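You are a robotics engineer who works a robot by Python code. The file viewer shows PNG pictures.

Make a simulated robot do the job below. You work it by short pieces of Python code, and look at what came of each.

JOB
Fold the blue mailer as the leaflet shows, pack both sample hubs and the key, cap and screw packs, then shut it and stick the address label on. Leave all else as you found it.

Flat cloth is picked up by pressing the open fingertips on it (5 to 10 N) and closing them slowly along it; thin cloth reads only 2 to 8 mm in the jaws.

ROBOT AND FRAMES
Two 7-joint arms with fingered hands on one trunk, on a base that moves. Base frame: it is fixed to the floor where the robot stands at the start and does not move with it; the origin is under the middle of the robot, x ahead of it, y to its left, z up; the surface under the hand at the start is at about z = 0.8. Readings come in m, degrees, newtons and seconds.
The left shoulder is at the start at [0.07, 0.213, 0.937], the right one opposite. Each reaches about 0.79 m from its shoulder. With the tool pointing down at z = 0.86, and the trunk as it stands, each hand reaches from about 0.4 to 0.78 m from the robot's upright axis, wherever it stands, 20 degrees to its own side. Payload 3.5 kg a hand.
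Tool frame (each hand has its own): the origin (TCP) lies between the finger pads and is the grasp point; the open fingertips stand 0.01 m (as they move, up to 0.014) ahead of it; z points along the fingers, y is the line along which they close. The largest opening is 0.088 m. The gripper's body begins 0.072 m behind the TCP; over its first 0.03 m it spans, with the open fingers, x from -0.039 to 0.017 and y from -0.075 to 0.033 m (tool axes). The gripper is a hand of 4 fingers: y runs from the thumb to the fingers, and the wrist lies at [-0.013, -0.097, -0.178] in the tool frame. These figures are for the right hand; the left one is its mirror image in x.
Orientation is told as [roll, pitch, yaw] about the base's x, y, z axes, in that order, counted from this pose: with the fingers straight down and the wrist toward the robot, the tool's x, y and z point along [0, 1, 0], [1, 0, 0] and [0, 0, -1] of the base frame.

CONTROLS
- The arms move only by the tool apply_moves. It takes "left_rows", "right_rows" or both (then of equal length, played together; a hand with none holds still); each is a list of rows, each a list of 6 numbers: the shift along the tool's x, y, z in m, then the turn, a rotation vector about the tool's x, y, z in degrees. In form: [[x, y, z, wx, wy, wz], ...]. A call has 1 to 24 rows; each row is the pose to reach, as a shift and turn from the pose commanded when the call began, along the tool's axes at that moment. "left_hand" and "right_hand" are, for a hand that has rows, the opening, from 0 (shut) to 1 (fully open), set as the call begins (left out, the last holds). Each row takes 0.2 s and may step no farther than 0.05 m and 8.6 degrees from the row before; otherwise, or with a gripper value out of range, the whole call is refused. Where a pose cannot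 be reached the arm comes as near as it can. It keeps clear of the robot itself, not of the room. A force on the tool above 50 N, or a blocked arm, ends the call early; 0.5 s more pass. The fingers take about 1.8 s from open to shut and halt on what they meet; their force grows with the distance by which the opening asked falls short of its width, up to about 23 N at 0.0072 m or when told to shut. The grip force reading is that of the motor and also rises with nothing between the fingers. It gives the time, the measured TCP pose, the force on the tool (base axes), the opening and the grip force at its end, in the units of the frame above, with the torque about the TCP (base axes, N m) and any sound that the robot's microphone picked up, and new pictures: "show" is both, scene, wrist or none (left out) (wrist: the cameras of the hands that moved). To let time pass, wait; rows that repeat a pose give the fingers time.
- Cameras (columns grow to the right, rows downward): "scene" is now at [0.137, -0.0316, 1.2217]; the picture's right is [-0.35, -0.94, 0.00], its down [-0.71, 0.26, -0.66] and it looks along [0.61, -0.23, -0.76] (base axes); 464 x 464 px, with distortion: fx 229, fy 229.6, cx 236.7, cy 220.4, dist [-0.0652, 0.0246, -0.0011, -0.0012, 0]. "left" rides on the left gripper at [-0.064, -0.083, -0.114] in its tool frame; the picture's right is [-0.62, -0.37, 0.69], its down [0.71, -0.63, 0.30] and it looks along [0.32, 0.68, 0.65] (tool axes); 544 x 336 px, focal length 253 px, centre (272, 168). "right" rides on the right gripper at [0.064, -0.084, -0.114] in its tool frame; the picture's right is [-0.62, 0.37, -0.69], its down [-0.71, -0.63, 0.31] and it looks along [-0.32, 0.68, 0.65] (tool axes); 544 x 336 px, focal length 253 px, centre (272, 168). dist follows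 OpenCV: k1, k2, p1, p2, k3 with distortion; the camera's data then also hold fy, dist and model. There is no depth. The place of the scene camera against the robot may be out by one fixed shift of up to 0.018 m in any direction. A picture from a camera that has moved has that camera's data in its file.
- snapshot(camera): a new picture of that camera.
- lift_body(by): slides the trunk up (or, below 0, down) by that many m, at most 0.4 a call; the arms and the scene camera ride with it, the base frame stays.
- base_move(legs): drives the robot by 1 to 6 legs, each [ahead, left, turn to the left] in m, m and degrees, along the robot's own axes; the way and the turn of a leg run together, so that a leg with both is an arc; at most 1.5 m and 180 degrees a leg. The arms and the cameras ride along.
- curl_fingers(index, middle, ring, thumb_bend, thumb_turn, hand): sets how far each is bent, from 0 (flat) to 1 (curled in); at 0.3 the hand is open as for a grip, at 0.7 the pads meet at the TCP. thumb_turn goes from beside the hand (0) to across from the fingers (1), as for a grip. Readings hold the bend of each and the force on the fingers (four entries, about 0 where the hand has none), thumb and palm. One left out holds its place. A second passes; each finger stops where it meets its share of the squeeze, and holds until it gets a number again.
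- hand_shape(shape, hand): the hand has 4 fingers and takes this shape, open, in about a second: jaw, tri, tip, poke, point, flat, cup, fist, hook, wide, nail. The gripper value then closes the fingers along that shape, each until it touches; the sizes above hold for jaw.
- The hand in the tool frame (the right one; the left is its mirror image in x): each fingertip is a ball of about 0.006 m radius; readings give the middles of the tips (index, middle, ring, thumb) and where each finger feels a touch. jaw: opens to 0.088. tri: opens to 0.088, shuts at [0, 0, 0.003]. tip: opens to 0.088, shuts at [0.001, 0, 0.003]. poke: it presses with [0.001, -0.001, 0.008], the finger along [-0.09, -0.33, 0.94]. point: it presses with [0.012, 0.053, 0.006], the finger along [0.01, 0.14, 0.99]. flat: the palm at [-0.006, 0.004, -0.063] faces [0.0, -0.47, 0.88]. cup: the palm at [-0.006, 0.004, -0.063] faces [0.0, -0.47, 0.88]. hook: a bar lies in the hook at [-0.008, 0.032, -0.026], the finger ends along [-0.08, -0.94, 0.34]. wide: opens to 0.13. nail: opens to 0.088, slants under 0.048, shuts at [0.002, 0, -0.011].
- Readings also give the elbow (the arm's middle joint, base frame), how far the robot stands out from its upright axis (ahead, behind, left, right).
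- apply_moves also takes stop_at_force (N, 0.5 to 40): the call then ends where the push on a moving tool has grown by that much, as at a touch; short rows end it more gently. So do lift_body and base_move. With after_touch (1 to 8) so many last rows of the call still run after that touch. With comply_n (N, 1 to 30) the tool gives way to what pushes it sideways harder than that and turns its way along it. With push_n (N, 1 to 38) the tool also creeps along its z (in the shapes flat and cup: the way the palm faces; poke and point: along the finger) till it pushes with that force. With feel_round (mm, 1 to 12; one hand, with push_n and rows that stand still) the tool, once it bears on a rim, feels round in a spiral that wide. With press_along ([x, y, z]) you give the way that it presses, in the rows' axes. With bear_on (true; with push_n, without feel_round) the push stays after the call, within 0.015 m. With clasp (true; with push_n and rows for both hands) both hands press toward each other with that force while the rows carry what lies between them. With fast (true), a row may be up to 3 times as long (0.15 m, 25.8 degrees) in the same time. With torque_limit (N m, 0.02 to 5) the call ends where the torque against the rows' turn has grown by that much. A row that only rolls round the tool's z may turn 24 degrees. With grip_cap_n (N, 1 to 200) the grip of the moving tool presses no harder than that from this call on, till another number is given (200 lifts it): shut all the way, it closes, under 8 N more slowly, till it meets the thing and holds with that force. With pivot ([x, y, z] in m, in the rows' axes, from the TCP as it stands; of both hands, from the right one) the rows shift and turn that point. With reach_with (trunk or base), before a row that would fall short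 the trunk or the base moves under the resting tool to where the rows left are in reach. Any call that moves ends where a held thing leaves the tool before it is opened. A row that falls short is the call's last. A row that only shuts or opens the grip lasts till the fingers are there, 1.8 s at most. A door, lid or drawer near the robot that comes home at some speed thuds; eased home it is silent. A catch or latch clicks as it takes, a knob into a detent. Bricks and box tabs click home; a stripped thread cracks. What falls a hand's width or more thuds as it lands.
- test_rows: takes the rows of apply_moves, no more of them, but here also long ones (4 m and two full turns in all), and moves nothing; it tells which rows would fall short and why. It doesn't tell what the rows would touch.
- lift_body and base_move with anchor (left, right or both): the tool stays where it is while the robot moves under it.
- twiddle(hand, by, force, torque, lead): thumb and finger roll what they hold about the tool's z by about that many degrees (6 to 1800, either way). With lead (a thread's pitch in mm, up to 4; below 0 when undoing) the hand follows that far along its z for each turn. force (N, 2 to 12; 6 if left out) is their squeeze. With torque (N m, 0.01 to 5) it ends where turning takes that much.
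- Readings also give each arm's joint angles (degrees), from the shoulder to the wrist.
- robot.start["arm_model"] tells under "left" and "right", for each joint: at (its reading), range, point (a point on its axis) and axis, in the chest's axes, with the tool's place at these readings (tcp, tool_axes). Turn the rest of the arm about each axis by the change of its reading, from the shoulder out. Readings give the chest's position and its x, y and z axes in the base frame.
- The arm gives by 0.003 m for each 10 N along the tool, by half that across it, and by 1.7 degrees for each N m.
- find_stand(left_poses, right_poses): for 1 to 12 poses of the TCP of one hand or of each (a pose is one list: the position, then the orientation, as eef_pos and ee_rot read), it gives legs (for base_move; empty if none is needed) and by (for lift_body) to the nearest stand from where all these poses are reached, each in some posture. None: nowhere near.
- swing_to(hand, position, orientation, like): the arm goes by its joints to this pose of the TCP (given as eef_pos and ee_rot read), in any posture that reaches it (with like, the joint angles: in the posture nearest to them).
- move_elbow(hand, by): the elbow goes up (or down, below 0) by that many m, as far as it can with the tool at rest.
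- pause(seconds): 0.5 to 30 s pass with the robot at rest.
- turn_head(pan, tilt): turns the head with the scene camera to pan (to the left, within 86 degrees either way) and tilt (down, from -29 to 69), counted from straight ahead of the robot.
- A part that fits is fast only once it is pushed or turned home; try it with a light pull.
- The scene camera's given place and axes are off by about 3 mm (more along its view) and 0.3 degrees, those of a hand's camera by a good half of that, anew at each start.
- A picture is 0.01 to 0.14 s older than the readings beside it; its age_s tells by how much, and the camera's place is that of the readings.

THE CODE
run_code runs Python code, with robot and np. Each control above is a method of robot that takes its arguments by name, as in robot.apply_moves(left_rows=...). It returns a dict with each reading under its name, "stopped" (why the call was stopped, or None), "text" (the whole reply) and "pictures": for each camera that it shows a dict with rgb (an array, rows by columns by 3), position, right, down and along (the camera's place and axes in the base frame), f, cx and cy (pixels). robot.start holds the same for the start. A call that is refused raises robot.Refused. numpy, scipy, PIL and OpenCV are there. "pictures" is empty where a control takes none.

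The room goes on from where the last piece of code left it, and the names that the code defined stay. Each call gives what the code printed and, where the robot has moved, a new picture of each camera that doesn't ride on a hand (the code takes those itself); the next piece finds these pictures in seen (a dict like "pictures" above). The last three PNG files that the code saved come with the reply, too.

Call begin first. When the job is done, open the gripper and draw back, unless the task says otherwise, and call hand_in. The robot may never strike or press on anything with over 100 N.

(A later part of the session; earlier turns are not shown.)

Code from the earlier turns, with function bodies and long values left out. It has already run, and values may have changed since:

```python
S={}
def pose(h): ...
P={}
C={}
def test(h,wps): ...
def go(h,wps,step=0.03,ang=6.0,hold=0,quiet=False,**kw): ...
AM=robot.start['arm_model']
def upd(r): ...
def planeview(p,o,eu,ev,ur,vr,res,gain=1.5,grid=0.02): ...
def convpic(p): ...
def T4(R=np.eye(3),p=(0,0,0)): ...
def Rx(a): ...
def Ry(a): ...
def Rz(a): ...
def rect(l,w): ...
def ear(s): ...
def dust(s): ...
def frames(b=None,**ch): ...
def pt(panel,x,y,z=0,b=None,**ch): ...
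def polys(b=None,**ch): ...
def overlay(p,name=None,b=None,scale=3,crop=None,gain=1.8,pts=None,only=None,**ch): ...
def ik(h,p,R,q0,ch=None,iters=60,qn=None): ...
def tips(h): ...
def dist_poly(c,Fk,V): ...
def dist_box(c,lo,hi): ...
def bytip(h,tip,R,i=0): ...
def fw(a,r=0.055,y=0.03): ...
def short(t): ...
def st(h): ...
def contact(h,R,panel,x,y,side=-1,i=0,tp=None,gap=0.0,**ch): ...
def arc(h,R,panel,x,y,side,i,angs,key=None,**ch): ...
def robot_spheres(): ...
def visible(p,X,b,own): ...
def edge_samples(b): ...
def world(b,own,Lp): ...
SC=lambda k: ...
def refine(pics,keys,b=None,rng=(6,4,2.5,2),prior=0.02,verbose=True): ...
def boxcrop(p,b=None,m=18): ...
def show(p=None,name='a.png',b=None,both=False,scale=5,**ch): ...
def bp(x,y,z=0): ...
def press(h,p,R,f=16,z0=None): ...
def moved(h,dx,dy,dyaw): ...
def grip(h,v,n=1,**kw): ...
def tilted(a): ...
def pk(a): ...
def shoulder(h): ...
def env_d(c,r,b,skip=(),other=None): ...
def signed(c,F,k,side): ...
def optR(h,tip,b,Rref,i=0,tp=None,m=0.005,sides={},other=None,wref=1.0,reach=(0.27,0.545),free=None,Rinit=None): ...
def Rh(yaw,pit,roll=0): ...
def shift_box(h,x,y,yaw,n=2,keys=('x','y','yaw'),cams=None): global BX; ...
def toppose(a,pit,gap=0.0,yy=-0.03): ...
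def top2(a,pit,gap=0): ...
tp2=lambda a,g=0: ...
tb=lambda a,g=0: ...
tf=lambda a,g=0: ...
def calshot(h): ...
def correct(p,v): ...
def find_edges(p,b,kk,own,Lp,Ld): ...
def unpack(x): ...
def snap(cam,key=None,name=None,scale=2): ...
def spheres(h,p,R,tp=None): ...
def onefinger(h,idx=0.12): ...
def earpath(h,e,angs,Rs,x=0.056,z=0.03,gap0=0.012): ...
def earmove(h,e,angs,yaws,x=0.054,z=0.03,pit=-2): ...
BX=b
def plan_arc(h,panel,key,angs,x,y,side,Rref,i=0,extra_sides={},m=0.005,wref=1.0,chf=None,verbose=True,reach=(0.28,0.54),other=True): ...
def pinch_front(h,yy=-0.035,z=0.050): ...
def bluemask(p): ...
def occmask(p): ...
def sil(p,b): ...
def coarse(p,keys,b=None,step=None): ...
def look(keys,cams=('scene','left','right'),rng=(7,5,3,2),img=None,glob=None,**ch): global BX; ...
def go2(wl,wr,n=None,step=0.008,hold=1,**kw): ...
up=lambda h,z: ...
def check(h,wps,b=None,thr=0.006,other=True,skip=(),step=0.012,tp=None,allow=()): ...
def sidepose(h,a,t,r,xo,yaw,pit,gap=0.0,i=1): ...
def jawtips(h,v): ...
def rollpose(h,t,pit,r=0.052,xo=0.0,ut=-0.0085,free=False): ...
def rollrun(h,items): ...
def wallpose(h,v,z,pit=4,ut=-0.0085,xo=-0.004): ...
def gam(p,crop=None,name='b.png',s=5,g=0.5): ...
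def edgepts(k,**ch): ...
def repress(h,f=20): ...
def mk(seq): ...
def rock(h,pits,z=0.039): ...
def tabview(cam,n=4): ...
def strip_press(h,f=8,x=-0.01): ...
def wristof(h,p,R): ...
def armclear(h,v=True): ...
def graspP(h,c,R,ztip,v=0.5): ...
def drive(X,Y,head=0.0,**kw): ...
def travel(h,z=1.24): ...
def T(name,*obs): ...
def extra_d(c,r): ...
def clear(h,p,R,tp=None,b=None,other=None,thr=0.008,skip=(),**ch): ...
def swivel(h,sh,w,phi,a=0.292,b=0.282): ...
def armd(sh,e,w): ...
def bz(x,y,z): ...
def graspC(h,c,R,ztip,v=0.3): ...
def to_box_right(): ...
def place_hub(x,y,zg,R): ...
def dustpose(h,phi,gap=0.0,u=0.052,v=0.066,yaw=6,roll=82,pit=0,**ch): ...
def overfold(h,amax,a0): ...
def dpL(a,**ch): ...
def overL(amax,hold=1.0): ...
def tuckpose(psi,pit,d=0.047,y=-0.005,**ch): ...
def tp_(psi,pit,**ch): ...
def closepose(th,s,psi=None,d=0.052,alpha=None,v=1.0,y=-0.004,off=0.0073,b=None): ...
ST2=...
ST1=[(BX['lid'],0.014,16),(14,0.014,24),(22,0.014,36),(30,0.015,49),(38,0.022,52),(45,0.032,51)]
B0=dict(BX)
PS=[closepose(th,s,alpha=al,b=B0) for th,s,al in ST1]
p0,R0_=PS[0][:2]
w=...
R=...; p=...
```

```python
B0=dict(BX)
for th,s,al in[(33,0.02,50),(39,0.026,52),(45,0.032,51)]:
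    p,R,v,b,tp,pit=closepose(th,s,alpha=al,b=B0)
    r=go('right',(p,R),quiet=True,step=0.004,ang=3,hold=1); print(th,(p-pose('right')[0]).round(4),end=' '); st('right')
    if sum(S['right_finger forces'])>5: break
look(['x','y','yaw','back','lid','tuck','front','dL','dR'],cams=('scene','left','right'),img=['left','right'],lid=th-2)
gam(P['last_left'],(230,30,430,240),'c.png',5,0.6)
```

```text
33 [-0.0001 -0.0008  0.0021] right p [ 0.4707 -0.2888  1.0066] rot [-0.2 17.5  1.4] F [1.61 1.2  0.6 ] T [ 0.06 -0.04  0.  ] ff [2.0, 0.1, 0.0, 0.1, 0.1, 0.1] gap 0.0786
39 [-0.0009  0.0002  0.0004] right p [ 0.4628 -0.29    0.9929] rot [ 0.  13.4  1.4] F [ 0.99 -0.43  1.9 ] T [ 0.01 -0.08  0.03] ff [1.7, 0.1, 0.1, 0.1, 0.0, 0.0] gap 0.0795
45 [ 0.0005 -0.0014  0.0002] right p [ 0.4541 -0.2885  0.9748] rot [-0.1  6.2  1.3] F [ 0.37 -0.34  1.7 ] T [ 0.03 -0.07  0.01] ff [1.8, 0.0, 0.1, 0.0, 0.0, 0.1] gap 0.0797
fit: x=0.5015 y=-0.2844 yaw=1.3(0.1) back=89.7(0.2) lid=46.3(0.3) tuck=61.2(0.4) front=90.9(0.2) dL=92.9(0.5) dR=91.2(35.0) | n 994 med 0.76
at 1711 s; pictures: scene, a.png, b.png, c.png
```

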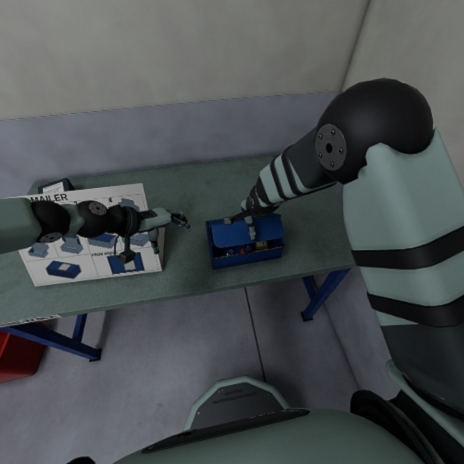

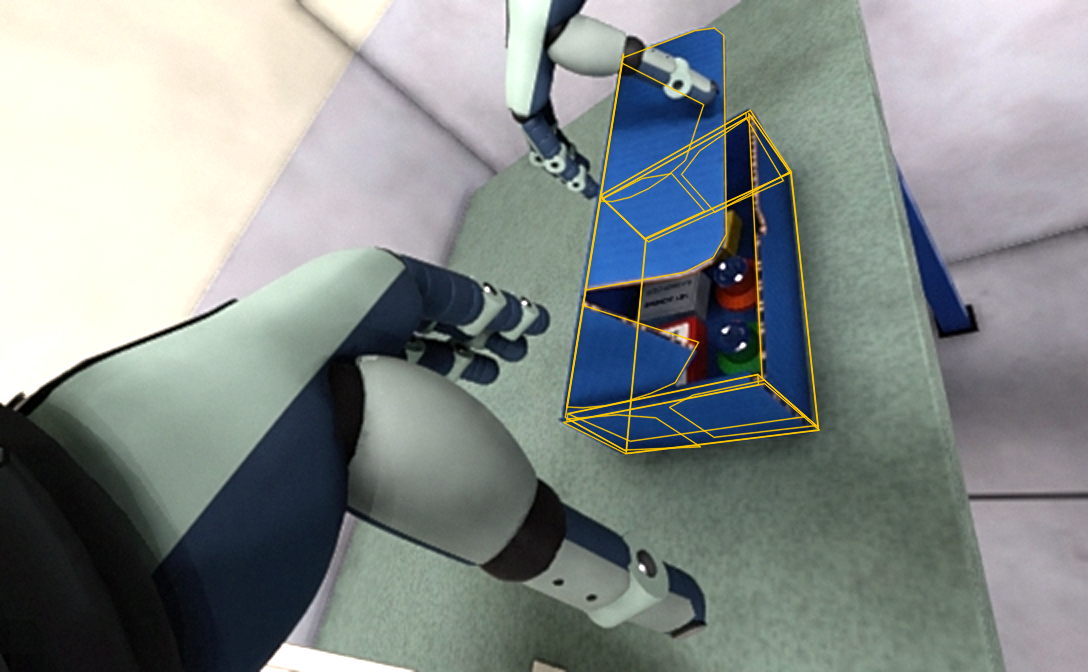

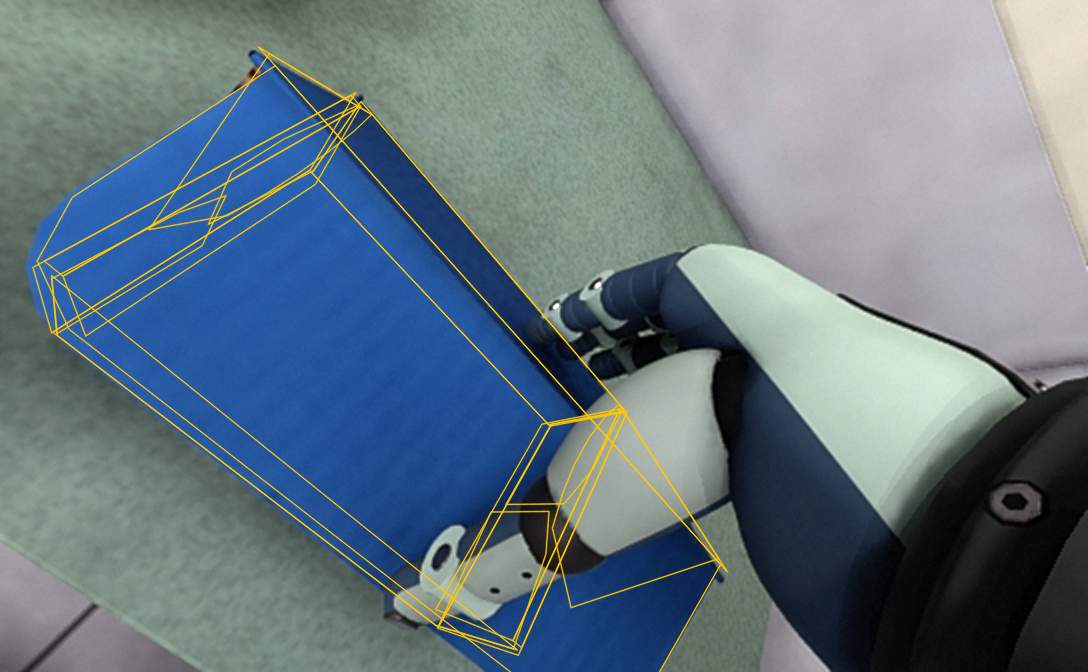

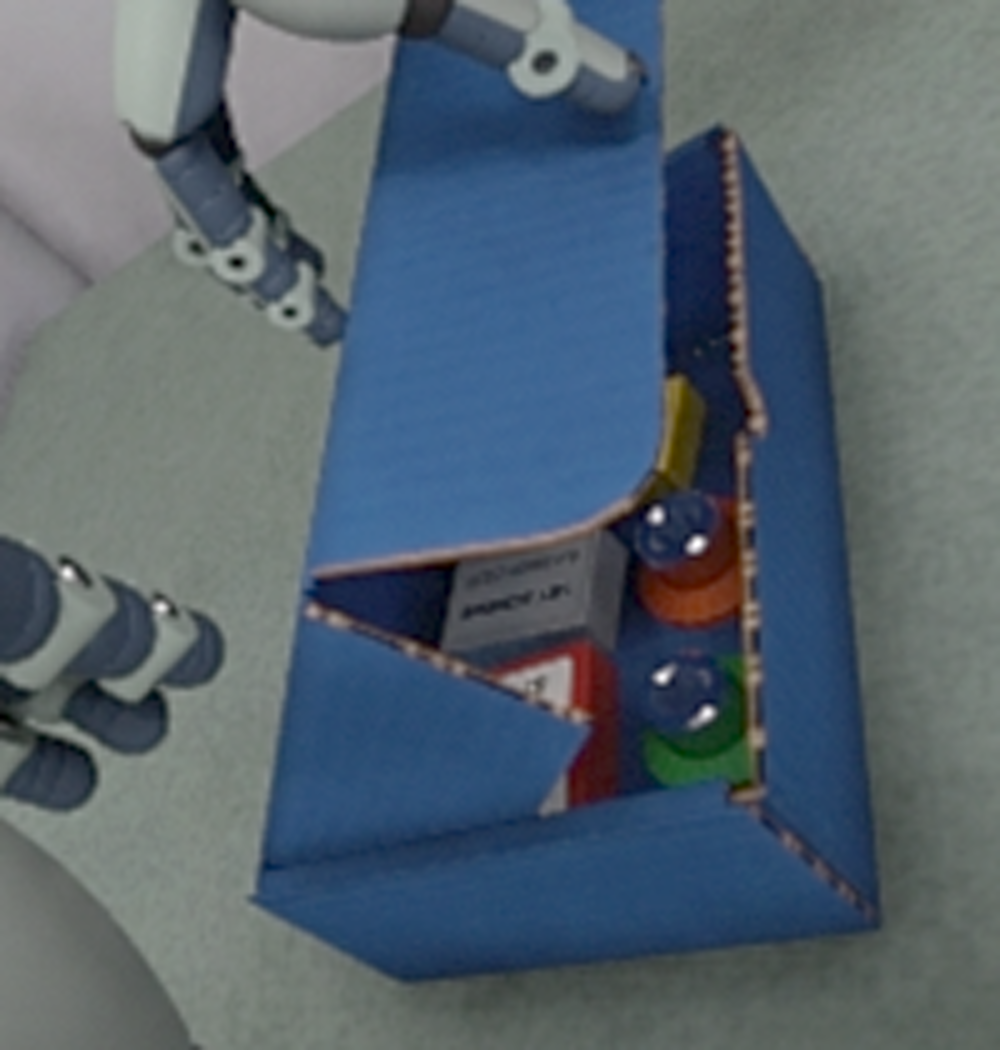

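```python
look(['x','y','yaw','lid','tuck','front'],cams=('scene','left'),img=[])
B0=dict(BX)
def stepclose(th,psi,s=0.032,d=0.052,vprev=None):
    p,R,v,b,tp,pit=closepose(th,s,psi,d=d,b=B0)
    kw={} if (vprev is not None and abs(v-vprev)<0.037) else {'right_hand':v}
    r=go('right',(p,R),quiet=True,step=0.003,ang=3,hold=1,**kw); print(th,psi,round(v,2),(p-pose('right')[0]).round(4),end=' '); st('right')
    return v if kw else vprev
v=1.0
for th,psi in[(46,60),(48,73),(51,86),(54,97)]:
    v=stepclose(th,psi,vprev=v)
    if sum(S['right_finger forces'])>12: break
look(['x','y','yaw','lid','tuck','front'],cams=('scene','left'),img=['left'],lid=th,tuck=psi-3)
def tiprel():
    Fb=frames()['base'][:3,:3]; print('tuck tip',((pt('tuck',0.071,0,0)-bp(0,0,0))@Fb).round(4),'front top',((pt('front',0.077,0,0)-bp(0,0,0))@Fb).round(4))
tiprel(); gam(P['last_left'],(230,30,430,240),'c.png',5,0.6)
```

```text
fit: x=0.5042 y=-0.2852 yaw=0.9(0.1) lid=46.8(0.1) tuck=63.6(0.7) front=88.6(0.2) | n 839 med 0.31
46 60 0.77 [-0.0004 -0.0006  0.0027] right p [ 0.4631 -0.2873  0.9713] rot [-0.2  7.2  0.8] F [ 0.37 -0.95  0.9 ] T [-0.    0.02  0.02] ff [1.0, 0.1, 0.1, 0.0, 1.1, 0.1] gap 0.0724
48 73 0.73 [0.0008 0.0004 0.0004] right p [ 0.46   -0.2883  0.9638] rot [-0.1 -3.   0.8] F [-0.7   0.49  1.4 ] T [-0.02  0.04 -0.03] ff [0.6, 0.2, 0.1, 0.0, 1.7, 0.0] gap 0.0629
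t=1720.0 stop=stopped in row 5 (right hand): the held thing left the tool; the commanded pose is now the measured one
 right p=[ 0.4589 -0.2875  0.9534] rot=[ -0.3 -14.3   0.9] F=[-1.01  0.53  0.6 ] gap=0.0614 gf=0.1 err=[-0.4  0.4  0.5] 0.4
  >> stopped in row 5 (right hand): the held thing left the tool; the commanded pose is now the measured one
51 86 0.68 [ 0.0004 -0.0004 -0.0005] right p [ 0.4589 -0.2875  0.9534] rot [ -0.3 -14.3   0.9] F [-1.01  0.53  0.6 ] T [0.03 0.06 0.01] ff [0.0, 0.1, 0.1, 0.0, 1.7, 0.1] gap 0.0614
54 97 0.63 [ 0.0009 -0.0001  0.0001] right p [ 0.458  -0.2878  0.9429] rot [  0.  -25.1   0.6] F [-1.61  1.03  2.1 ] T [ 0.01  0.07 -0.04] ff [0.0, 0.1, 0.1, 0.0, 1.9, 0.0] gap 0.0548
fit: x=0.5135 y=-0.2843 yaw=1.1(0.1) lid=58.1(0.1) tuck=80.2(0.5) front=87.0(0.3) | n 729 med 0.25
tuck tip [-0.0971 -0.      0.104 ] front top [-0.081   0.      0.0769]
at 1721 s; pictures: scene, a.png, c.png
```

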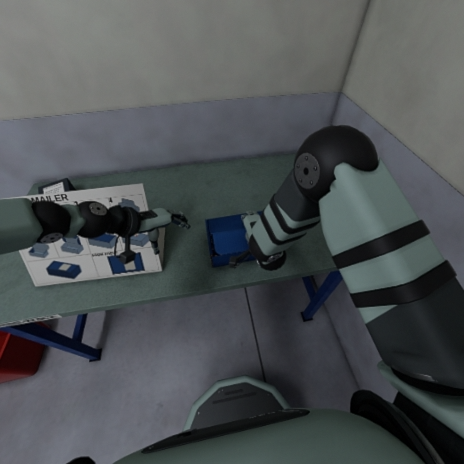

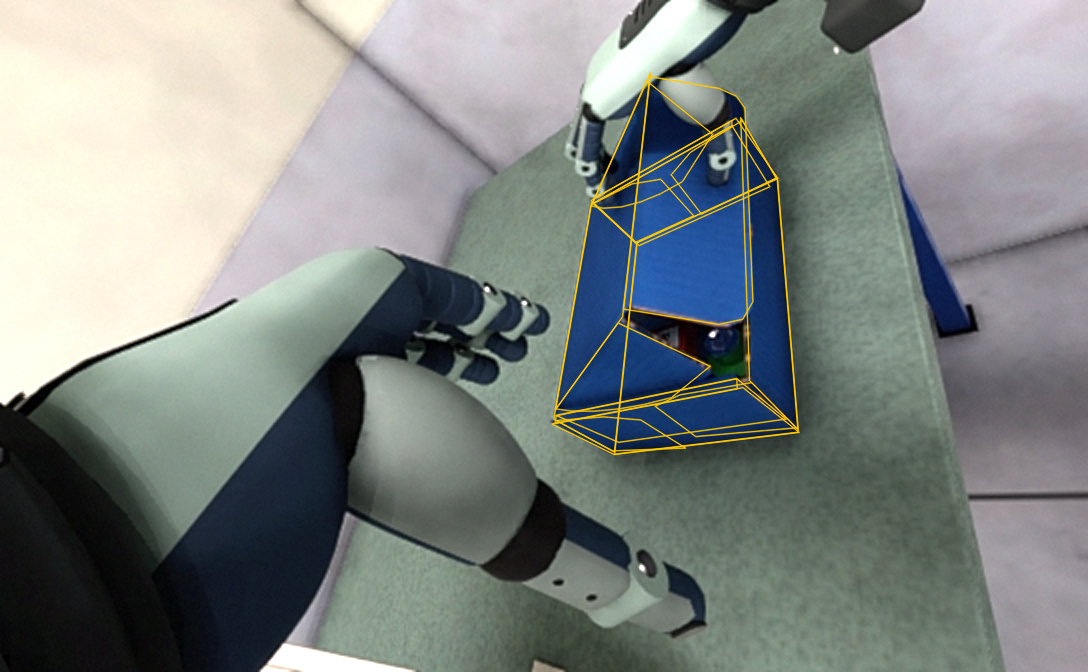

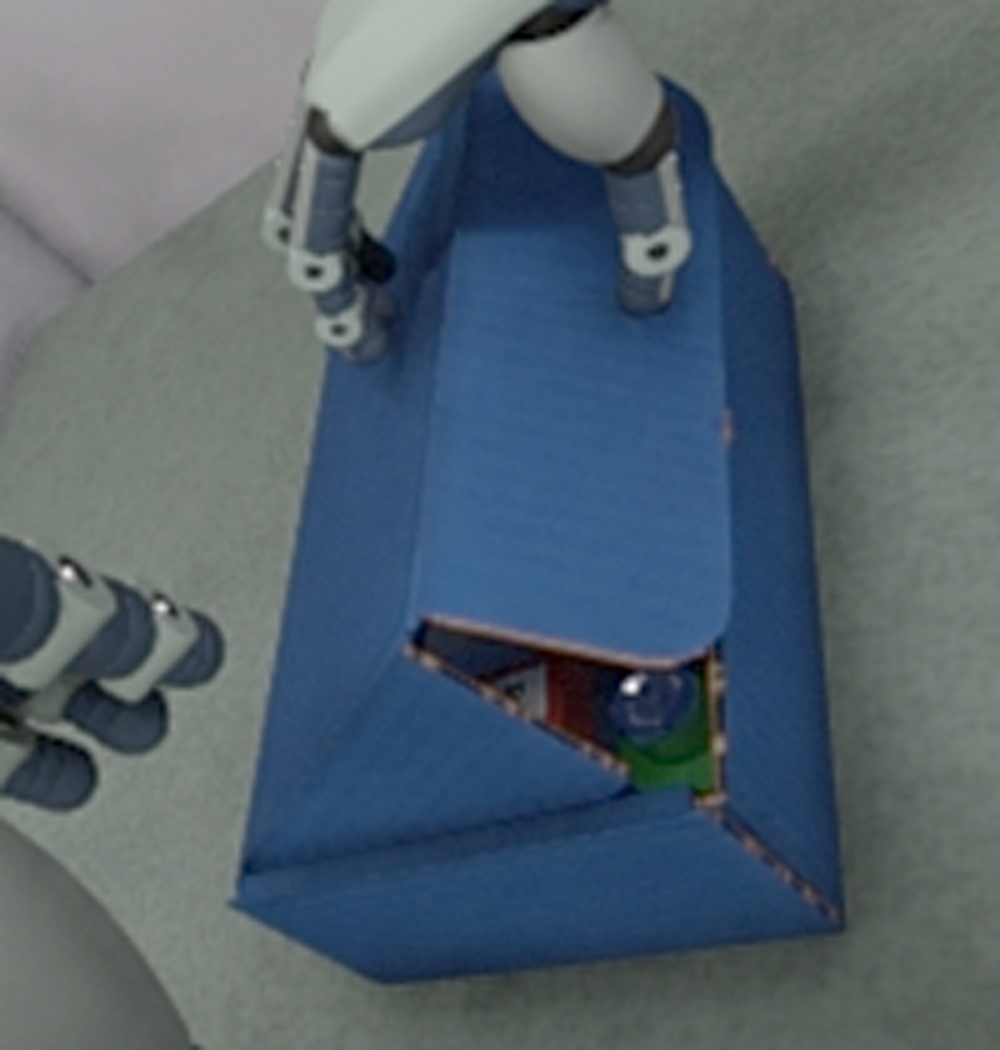

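```python
def pinpose(x,yaw,pit,roll,yy=0.1195):
    R=Rh(BX['yaw']+yaw,pit,roll); return bp(x,yy,0.078+0.0015+0.006)-R@tips('left')[0],R
for yaw,pit,roll in((-55,-20,8),(-65,-22,6),(-50,-28,8),(-70,-15,6)):
    p,R=pinpose(-0.01,yaw,pit,roll); print(yaw,pit,roll,p.round(3),((tips('left')@R.T)[:,2]*1000).round(1),clear('left',p,R,thr=0.04,other=C['right'],skip=['oL','eFL','eBL','iL','base','back','front']),'|',short(test('left',[(p+[0,0.02,0.04],R),(p,R)]))[:60])
```

```text
-55 -20 8 [ 0.48  -0.123  0.873] [ 14.1  14.7  19.5 -18.8] sL:index_tip 1,middle_tip 2,index 5 | lid:middle 16,index 20,ring 25 | dL:index_tip 4,index 5,middle_tip 11 | tuck:index 38 | every row is in reach
-65 -22 6 [ 0.487 -0.121  0.872] [ 15.9  16.1  20.3 -20.5] sL:index_tip 1,middle_tip 1,index 5 | lid:middle 17,ring 22,index 22 | dL:index_tip 4,index 6,middle_tip 9 | every row is in reach
-50 -28 8 [ 0.478 -0.126  0.867] [ 20.4  21.2  25.8 -25.2] sL:index_tip 1,middle_tip 3,index 5 | lid:middle 21,index 24,ring 28 | dL:index_tip 4,index 5,middle_tip 12 | tuck:index 40 | table:thumb_tip 35 | every row is in reach
-70 -15 6 [ 0.49  -0.118  0.877] [ 10.2  10.3  14.6 -14.7] sL:index_tip 1,middle_tip 1,index 5 | lid:middle 12,ring 18,index 18 | dL:index_tip 4,index 5,middle_tip 8 | every row is in reach
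at 1721 s; pictures: scene
```

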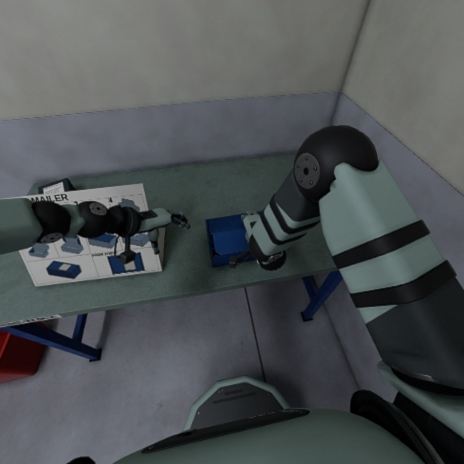

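```python
p,R=pinpose(-0.01,-60,-20,8)
w=[(p+[-0.02,0.03,0.06],R),(p+[0,0.008,0.02],R)]
if check('left',w,thr=0.012):
    go('left',w,step=0.015,quiet=True,hold=2); armclear('left')
    look(['x','y','yaw','lid','tuck','front'],cams=('scene','left'),img=['left']); tiprel()
    print((C['left'][0]-pose('left')[0]).round(4))
    gam(P['last_left'],None,'b.png',2,0.6)
```

```text
near [ 0.483 -0.113  0.893] dL:index_tip 11
   every row is in reach 
 arm left elbow [0.24 0.15 1.24] {'box': 0.167, 'table': 0.182, 'leaf': 0.108, 'wall': 0.811} q [ 98.  24.  31.  85. -21.   1. -85.]
fit: x=0.5175 y=-0.2827 yaw=2.0(0.0) lid=58.8(0.1) tuck=77.8(0.4) front=87.3(0.2) | n 690 med 0.48
tuck tip [-0.0996  0.      0.1041] front top [-0.0806 -0.      0.0769]
[ 0.0009 -0.0021 -0.0007]
at 1725 s; pictures: scene, a.png, b.png
```

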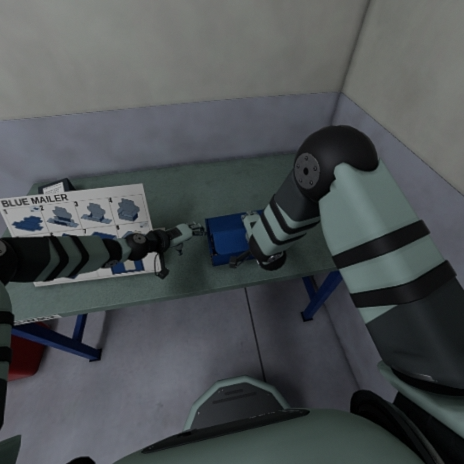

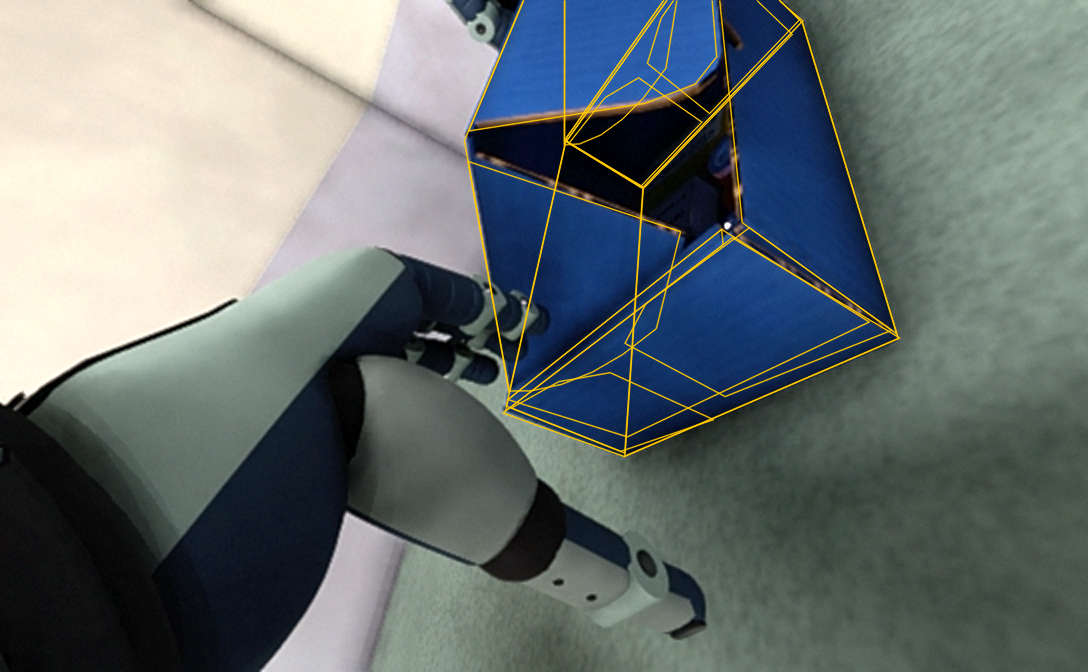

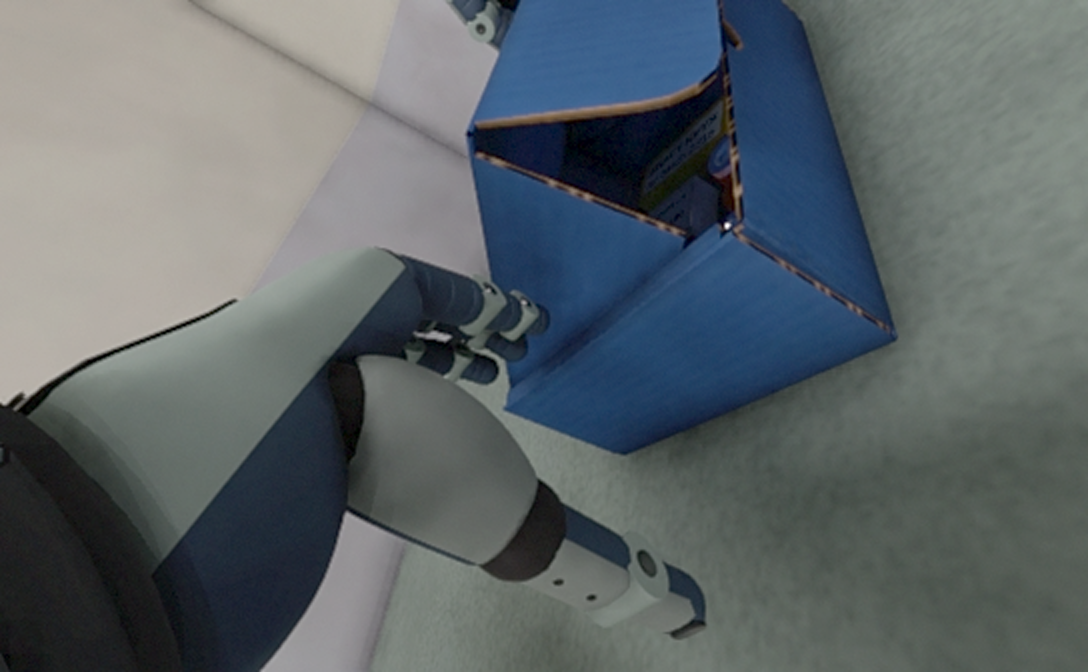

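```python
p,R=pinpose(-0.012,-60,-20,8,yy=0.119)
go('left',(p+[0,-0.001,0.004],R),step=0.006,quiet=True,hold=1)
for dz in np.arange(0,-0.016,-0.002):
    go('left',(p+[0,-0.001,dz],R),quiet=True,hold=2); print(round(dz,3),end=' '); st('left')
    if S['left_contact_force'][2]>11: break
look(['x','y','yaw','lid','tuck','front'],cams=('scene','left'),img=['left']); tiprel(); st('right')
Fl=frames()['lid'];Ft=frames()['tuck'];tw=pose('right')[0]+tips('right')@pose('right')[1].T
print(((tw[:3]-Fl[:3,3])@Fl[:3,:3]).round(4),((tw[3]-Ft[:3,3])@Ft[:3,:3]).round(4))
```

```text
0.0 left p [ 0.481  -0.121   0.8761] rot [  8.5 -19.8 -60.8] F [0.44 0.38 0.7 ] T [ 0.02 -0.01 -0.01] ff [0.0, 0.1, 0.0, 0.0, 0.0, 0.1] gap 0.0825
-0.002 left p [ 0.4832 -0.1196  0.872 ] rot [  8.5 -19.8 -60.8] F [ 0.62 -0.6  -0.6 ] T [-0.03  0.02  0.01] ff [0.0, 0.0, 0.0, 0.0, 0.0, 0.1] gap 0.0825
-0.004 left p [ 0.4828 -0.12    0.87  ] rot [  8.5 -19.8 -60.8] F [-0.13 -0.43  0.6 ] T [-0.05 -0.03 -0.03] ff [0.7, 0.0, 0.1, 0.0, 0.0, 0.0] gap 0.0825
-0.006 left p [ 0.4822 -0.1209  0.8703] rot [  8.5 -20.2 -60.6] F [-0.66  1.41  2.4 ] T [-0.13 -0.05 -0.02] ff [2.9, 0.0, 0.1, 0.0, 0.0, 0.0] gap 0.0825
-0.008 left p [ 0.4823 -0.1207  0.868 ] rot [  8.6 -20.5 -60.6] F [-1.29  2.11  5.  ] T [-0.24 -0.06  0.02] ff [4.9, 0.1, 0.0, 0.1, 0.0, 0.0] gap 0.0825
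-0.01 left p [ 0.4828 -0.1214  0.8678] rot [  8.5 -20.7 -60.6] F [0.38 2.4  7.4 ] T [-0.34 -0.14  0.  ] ff [7.0, 0.1, 0.0, 0.0, 0.0, 0.0] gap 0.0818
-0.012 left p [ 0.4829 -0.118   0.8661] rot [  8.4 -21.  -60.5] F [-0.29  2.79  7.7 ] T [-0.41 -0.16  0.04] ff [7.9, 0.0, 0.0, 0.0, 0.1, 0.0] gap 0.0825
-0.014 left p [ 0.4823 -0.1193  0.865 ] rot [  8.5 -21.2 -60.5] F [-2.4   4.35  9.6 ] T [-0.5  -0.18 -0.01] ff [10.3, 0.1, 0.0, 0.0, 0.0, 0.0] gap 0.0826
fit: x=0.5169 y=-0.2817 yaw=2.0(0.1) lid=59.3(0.1) tuck=77.2(0.3) front=86.8(0.2) | n 605 med 0.5
tuck tip [-0.1004  0.      0.1029] front top [-0.0813 -0.      0.0769]
right p [ 0.4575 -0.2878  0.9432] rot [ -0.1 -25.1   0.7] F [-0.89 -1.28  1.2 ] T [0.02 0.04 0.  ] ff [0.0, 0.0, 0.1, 0.0, 1.3, 0.0] gap 0.054
[[ 0.1296  0.0001 -0.0114]
 [ 0.1282 -0.014  -0.0099]
 [ 0.1323 -0.0279 -0.0118]] [ 0.0481 -0.0033 -0.0075]
at 1734 s; pictures: scene, a.png
```

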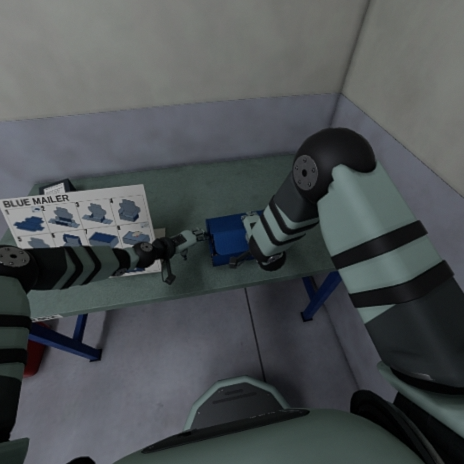

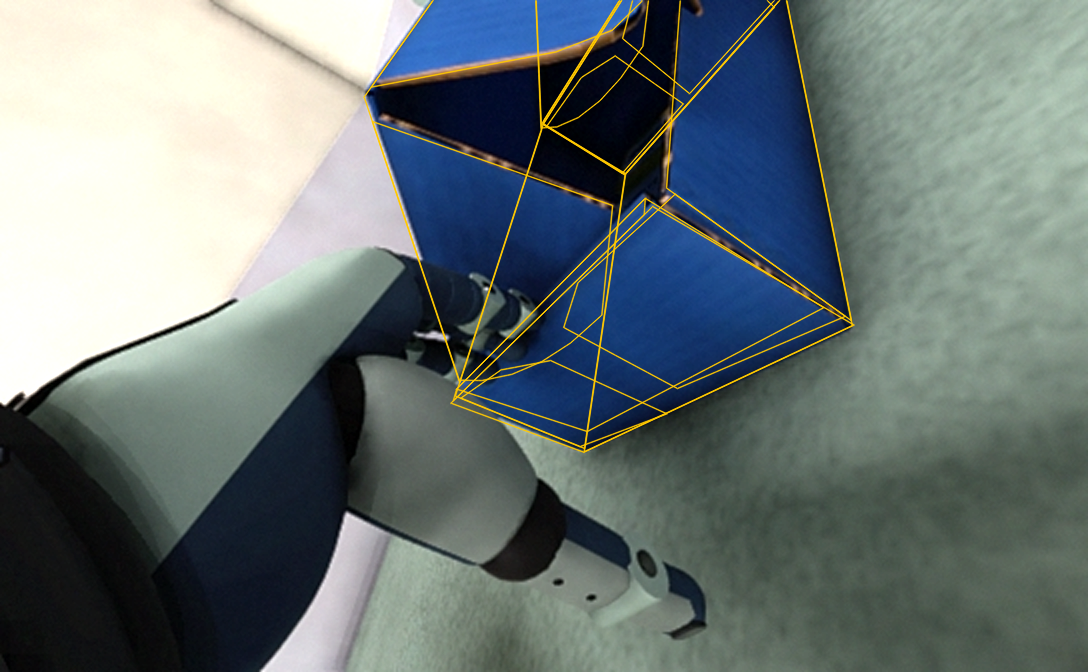

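```python
from scipy.optimize import brentq
B0=dict(BX,front=88)
def closefix(th,psi,d=0.05,off=0.0073,y=-0.004):
    b=dict(B0,lid=th,tuck=psi); tp=tips('right'); fm=(tp[0]+tp[1])/2; dv=fm-tp[3]; D=np.hypot(dv[1],dv[2])
    T_=pt('tuck',d,y,-off,b=b); s=brentq(lambda s:np.linalg.norm(pt('lid',0.15-s,y,-off,b=b)-T_)-D,0.0,0.08)
    u=Rz(-b['yaw'])@(pt('lid',0.15-s,y,-off,b=b)-T_); pit=-np.degrees(np.arctan2(u[2],u[0]))-np.degrees(np.arctan2(dv[2],dv[1]))
    R=Rh(b['yaw'],pit); return T_-R@tp[3],R,s,pit
def stepfix(th,psi,d=0.05):
    p,R,s,pit=closefix(th,psi,d); r=go('right',(p,R),quiet=True,step=0.003,ang=3,hold=1); print(th,psi,round(s,3),round(pit),(p-pose('right')[0]).round(4),end=' '); st('right')
print(short(test('right',[closefix(*a)[:2] for a in[(58,85),(58,94),(58,103),(62,104),(67,103)]])))
for th,psi in[(58,85),(58,94),(58,102)]:
    stepfix(th,psi)
    if sum(S['right_finger forces'])>9: break
st('left')
look(['x','y','yaw','back','lid','tuck','front'],cams=('scene','left'),img=['left'],lid=58,tuck=psi-2); tiprel(); gam(P['last_left'],(160,0,460,200),'b.png',4,0.6)
```

```text
every row is in reach
58 85 0.027 -25 [ 0.0021 -0.0006 -0.0007] right p [ 0.4599 -0.2871  0.9408] rot [  0.  -24.7   2. ] F [-1.82 -1.75  1.7 ] T [-0.01  0.08 -0.02] ff [0.0, 0.0, 0.1, 0.0, 2.4, 0.0] gap 0.0574
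58 94 0.034 -25 [ 0.0015  0.0012 -0.0006] right p [ 0.467  -0.287   0.9365] rot [ -0.  -24.7   1.9] F [-2.77 -1.    2.  ] T [-0.05  0.1   0.04] ff [0.1, 0.0, 0.0, 0.0, 3.4, 0.1] gap 0.055
58 102 0.041 -26 [ 0.0017 -0.0006 -0.0002] right p [ 0.473  -0.286   0.9318] rot [ -0.1 -25.3   2.1] F [-2.38 -2.05  1.7 ] T [-0.04  0.1   0.03] ff [0.0, 0.0, 0.1, 0.1, 3.7, 0.1] gap 0.0557
left p [ 0.4825 -0.1192  0.8652] rot [  8.5 -21.2 -60.5] F [-0.9  3.9  8.7] T [-0.49 -0.17  0.01] ff [10.3, 0.1, 0.1, 0.0, 0.0, 0.1] gap 0.0826
fit: x=0.5171 y=-0.2815 yaw=2.0(0.1) back=91.2(0.2) lid=58.4(0.2) tuck=100.2(0.3) front=88.7(0.2) | n 534 med 0.5
tuck tip [-0.0784 -0.      0.0864] front top [-0.0787  0.      0.077 ]
at 1737 s; pictures: scene, a.png, b.png
```

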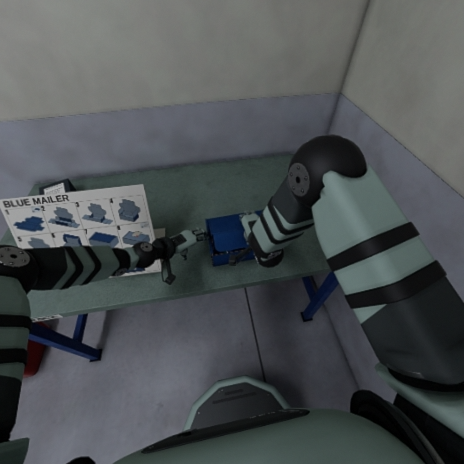

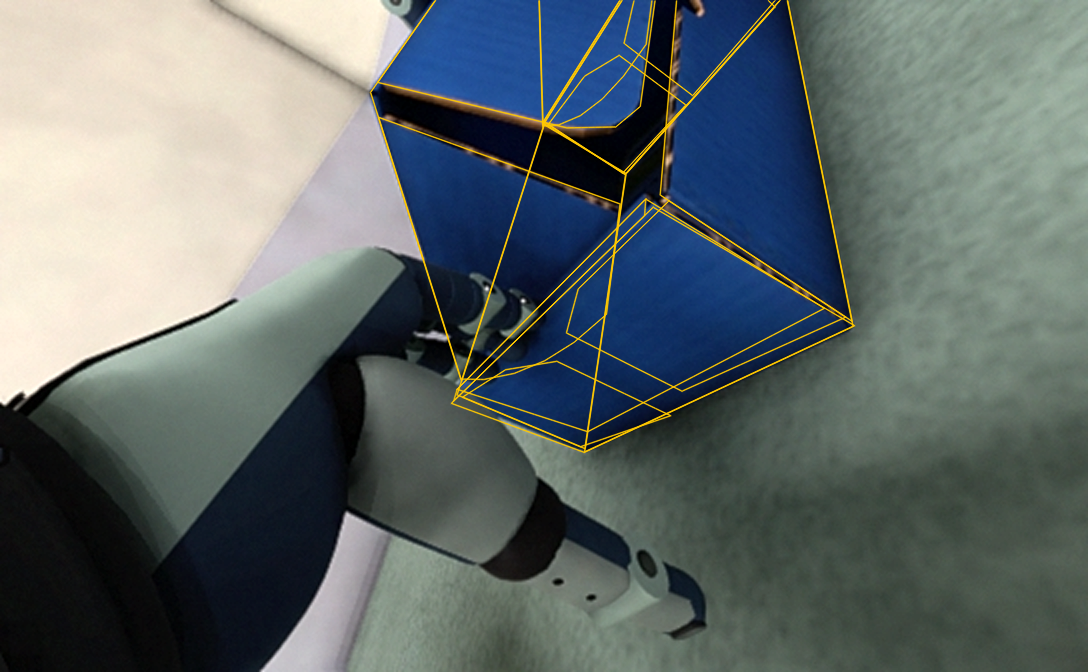

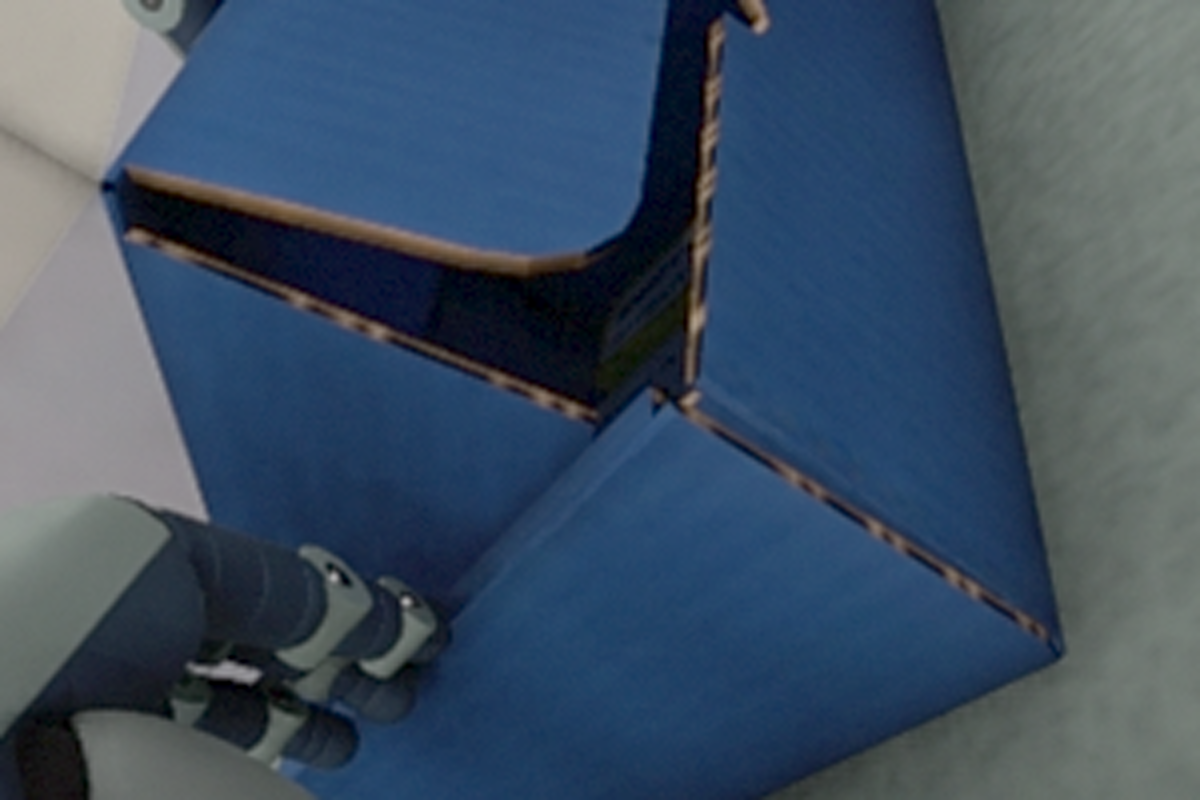

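```python
stepfix(58.5,107.5)
look(['back','lid','tuck','front'],cams=('scene','left'),img=[],tuck=105); tiprel()
Fb=frames()['base'][:3,:3]; dxx=((pt('tuck',0.071,0,0)-pt('front',0.077,0,0))@Fb)[0]
if dxx>0.0035:
    for th,psi in[(61,107.5),(64,107.5),(67,106)]:
        stepfix(th,psi,0.05 if th<66 else 0.048)
        if sum(S['right_finger forces'])>9: break
    look(['x','y','yaw','back','lid','tuck','front'],cams=('scene','left'),img=['left'],lid=th,tuck=psi-2); tiprel()
gam(P['last_left'],(160,0,460,200),'b.png',4,0.6)
```

```text
58.5 107.5 0.046 -26 [0.0013 0.0009 0.0005] right p [ 0.4768 -0.2881  0.9279] rot [  0.1 -25.4   2. ] F [-3.02 -0.74  1.  ] T [-0.03  0.07  0.04] ff [0.0, 0.1, 0.0, 0.0, 2.8, 0.0] gap 0.0536
fit: back=91.8(0.2) lid=57.9(0.2) tuck=102.6(0.5) front=88.0(0.1) | n 490 med 0.99
tuck tip [-0.0765  0.      0.0851] front top [-0.0797  0.      0.077 ]
at 1738 s; pictures: scene, b.png
```

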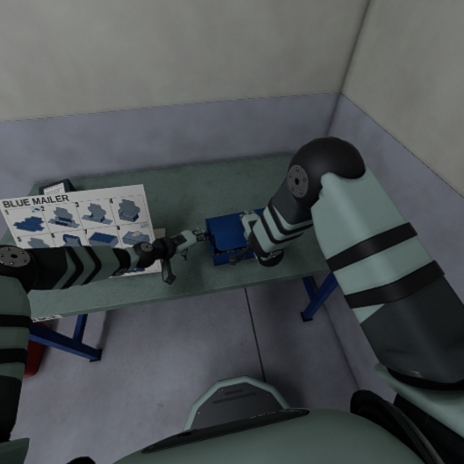

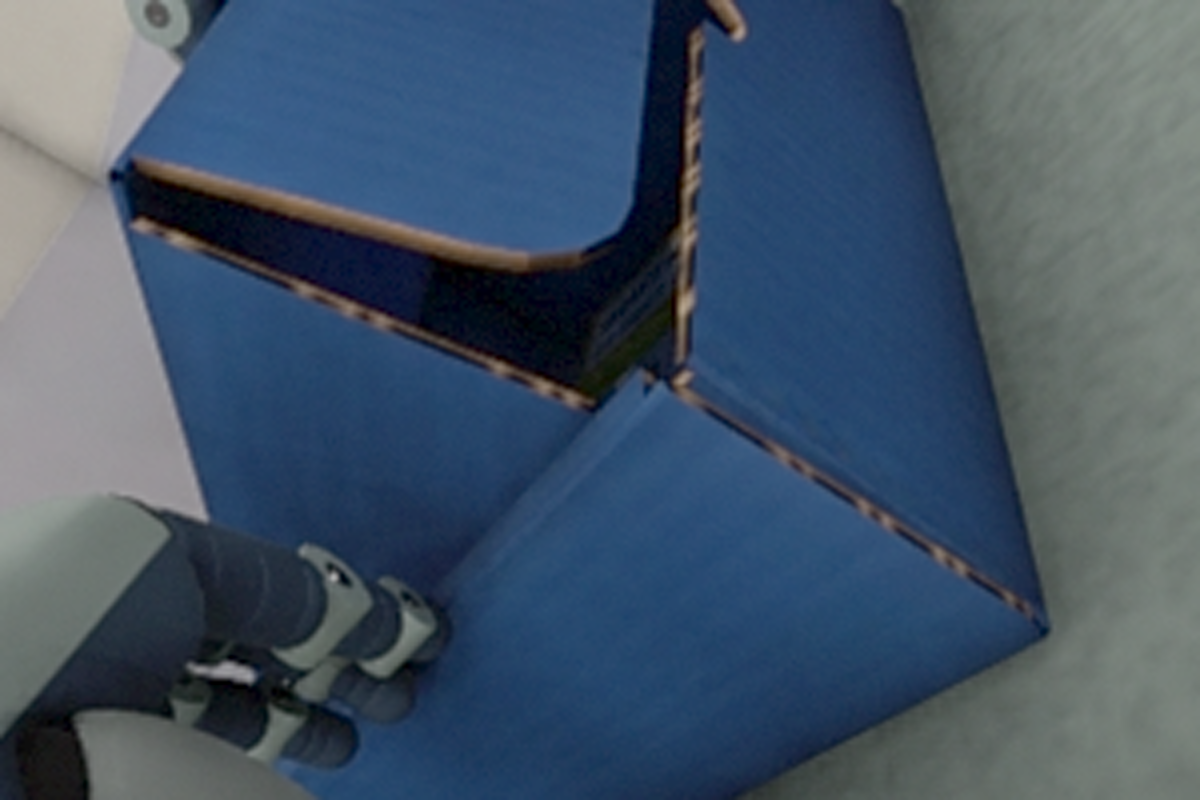

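```python
go('left',(C['left'][0]+[0,0.001,-0.004],C['left'][1]),step=0.002,quiet=True,hold=2); st('left'); st('right')
look(['x','y','yaw','back','lid','tuck','front'],cams=('scene','left'),img=['left'],back=90.5); tiprel()
Fl=frames()['lid'];Ft=frames()['tuck'];tw=pose('right')[0]+tips('right')@pose('right')[1].T
print(((tw[:3]-Fl[:3,3])@Fl[:3,:3]).round(4),((tw[3]-Ft[:3,3])@Ft[:3,:3]).round(4))
print(((pose('left')[0]+pose('left')[1]@tips('left')[0]-bp(0,0,0))@frames()['base'][:3,:3]).round(4))
show(snap('right'),'b.png')
```

```text
left p [ 0.4819 -0.1187  0.8623] rot [  8.4 -21.5 -60.5] F [-0.5   3.36 10.7 ] T [-0.59 -0.27  0.05] ff [12.2, 0.0, 0.0, 0.0, 0.0, 0.0] gap 0.0827
right p [ 0.4754 -0.288   0.927 ] rot [  0.2 -25.4   2. ] F [-2.84 -1.73  2.2 ] T [0.01 0.05 0.02] ff [0.0, 0.0, 0.1, 0.0, 2.4, 0.1] gap 0.057
fit: x=0.5226 y=-0.2838 yaw=4.0(0.1) back=91.9(0.2) lid=57.8(0.2) tuck=99.9(0.4) front=88.8(0.2) | n 563 med 0.53
tuck tip [-0.0798  0.      0.0862] front top [-0.0786 -0.      0.077 ]
[[ 0.1083  0.0029 -0.0066]
 [ 0.1073 -0.0108 -0.0056]
 [ 0.1113 -0.0251 -0.0068]] [ 0.0509  0.0003 -0.005 ]
[-0.0123  0.1202  0.0782]
at 1739 s; pictures: scene, a.png, b.png
```

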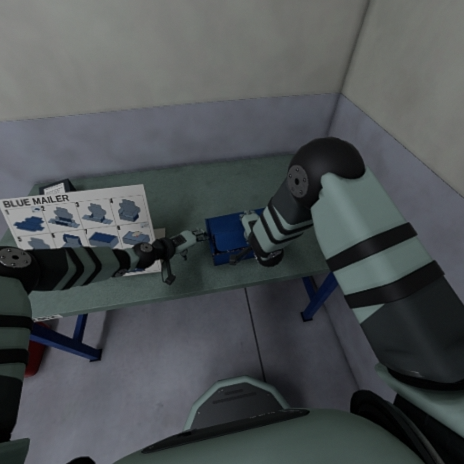

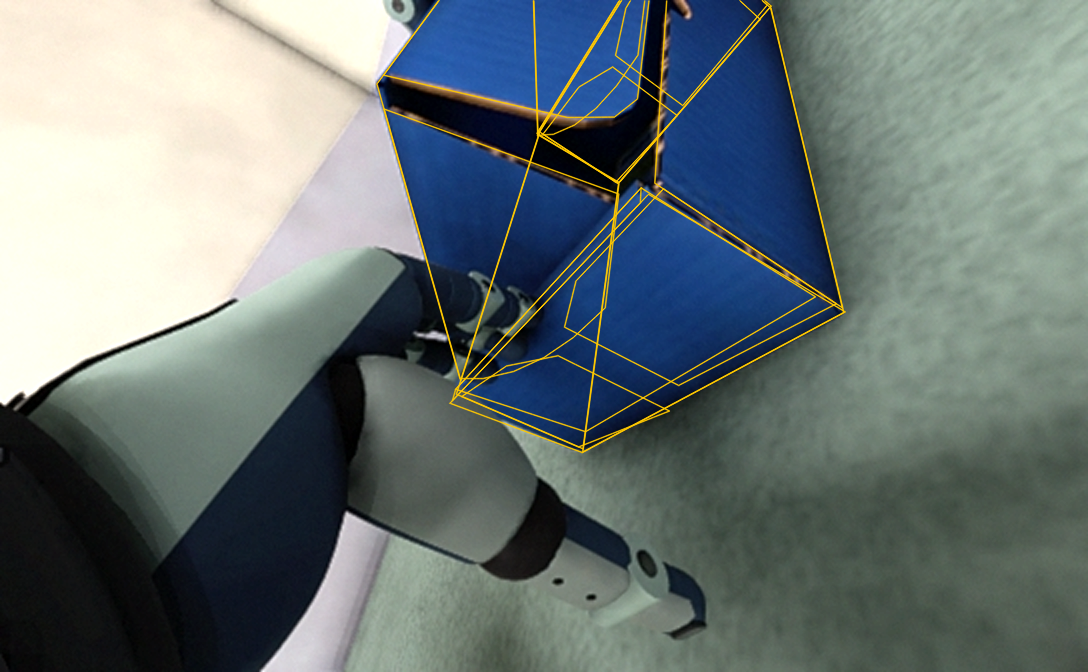

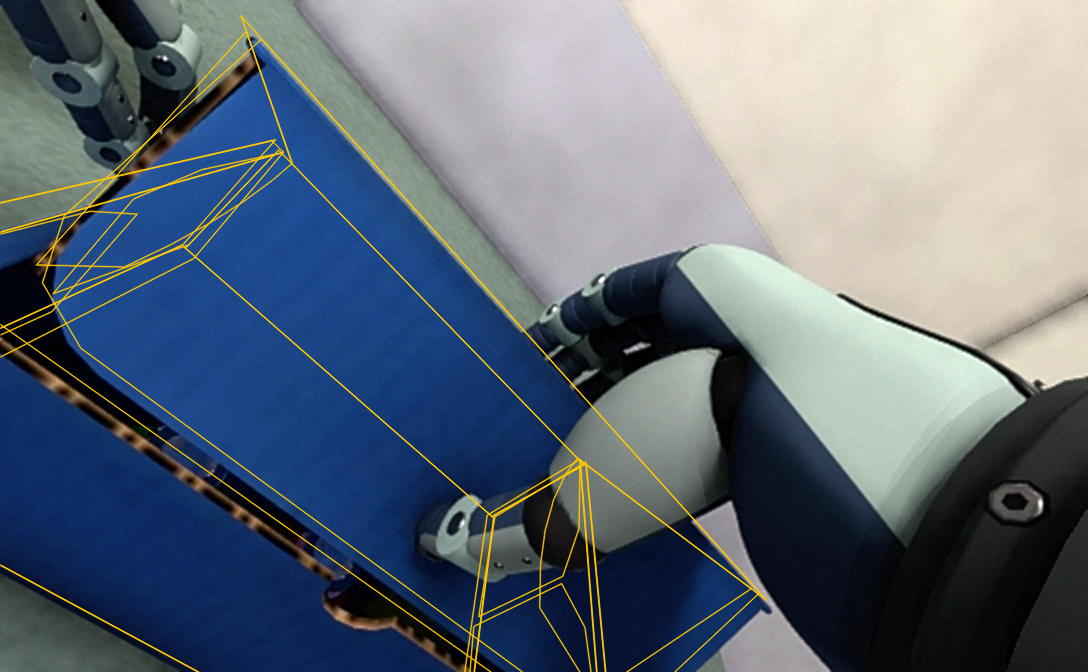

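```python
pics=[snap(c) for c in('scene','left','right')]
b=refine(pics,['x','y','z','yaw','pitch','roll','back','lid','tuck','front','oL','dL'],rng=(10,7,5,3,2))
def tiprel2(b):
    Fb=frames(b)['base']; f=lambda X:((X-Fb[:3,3])@Fb[:3,:3]).round(4); print('tuck tip',f(pt('tuck',0.071,0,0,b=b)),'front top',f(pt('front',0.077,0,0,b=b)),'pin',f(pose('left')[0]+pose('left')[1]@tips('left')[0]))
tiprel2(b); show(pics[1],'a.png',b); show(pics[2],'b.png',b); print(tips('left')); gam(pics[1],(200,110,320,210),'c.png',8,0.6)
```

```text
fit: x=0.5224 y=-0.2829 z=0.8028 yaw=4.1(0.1) pitch=-0.8(0.1) roll=0.3(0.1) back=89.9(0.2) lid=60.3(0.2) tuck=96.4(0.3) front=87.8(0.2) oL=93.9(0.3) dL=96.8(0.7) | n 684 med 0.44
tuck tip [-0.0813 -0.      0.0863] front top [-0.08    0.      0.0769] pin [-0.0111  0.1197  0.0768]
[[-0.0055  0.053   0.0009]
 [ 0.0095  0.0495  0.0036]
 [ 0.023   0.0499  0.0007]
 [ 0.0002 -0.0515  0.0015]]
at 1739 s; pictures: a.png, b.png, c.png
```

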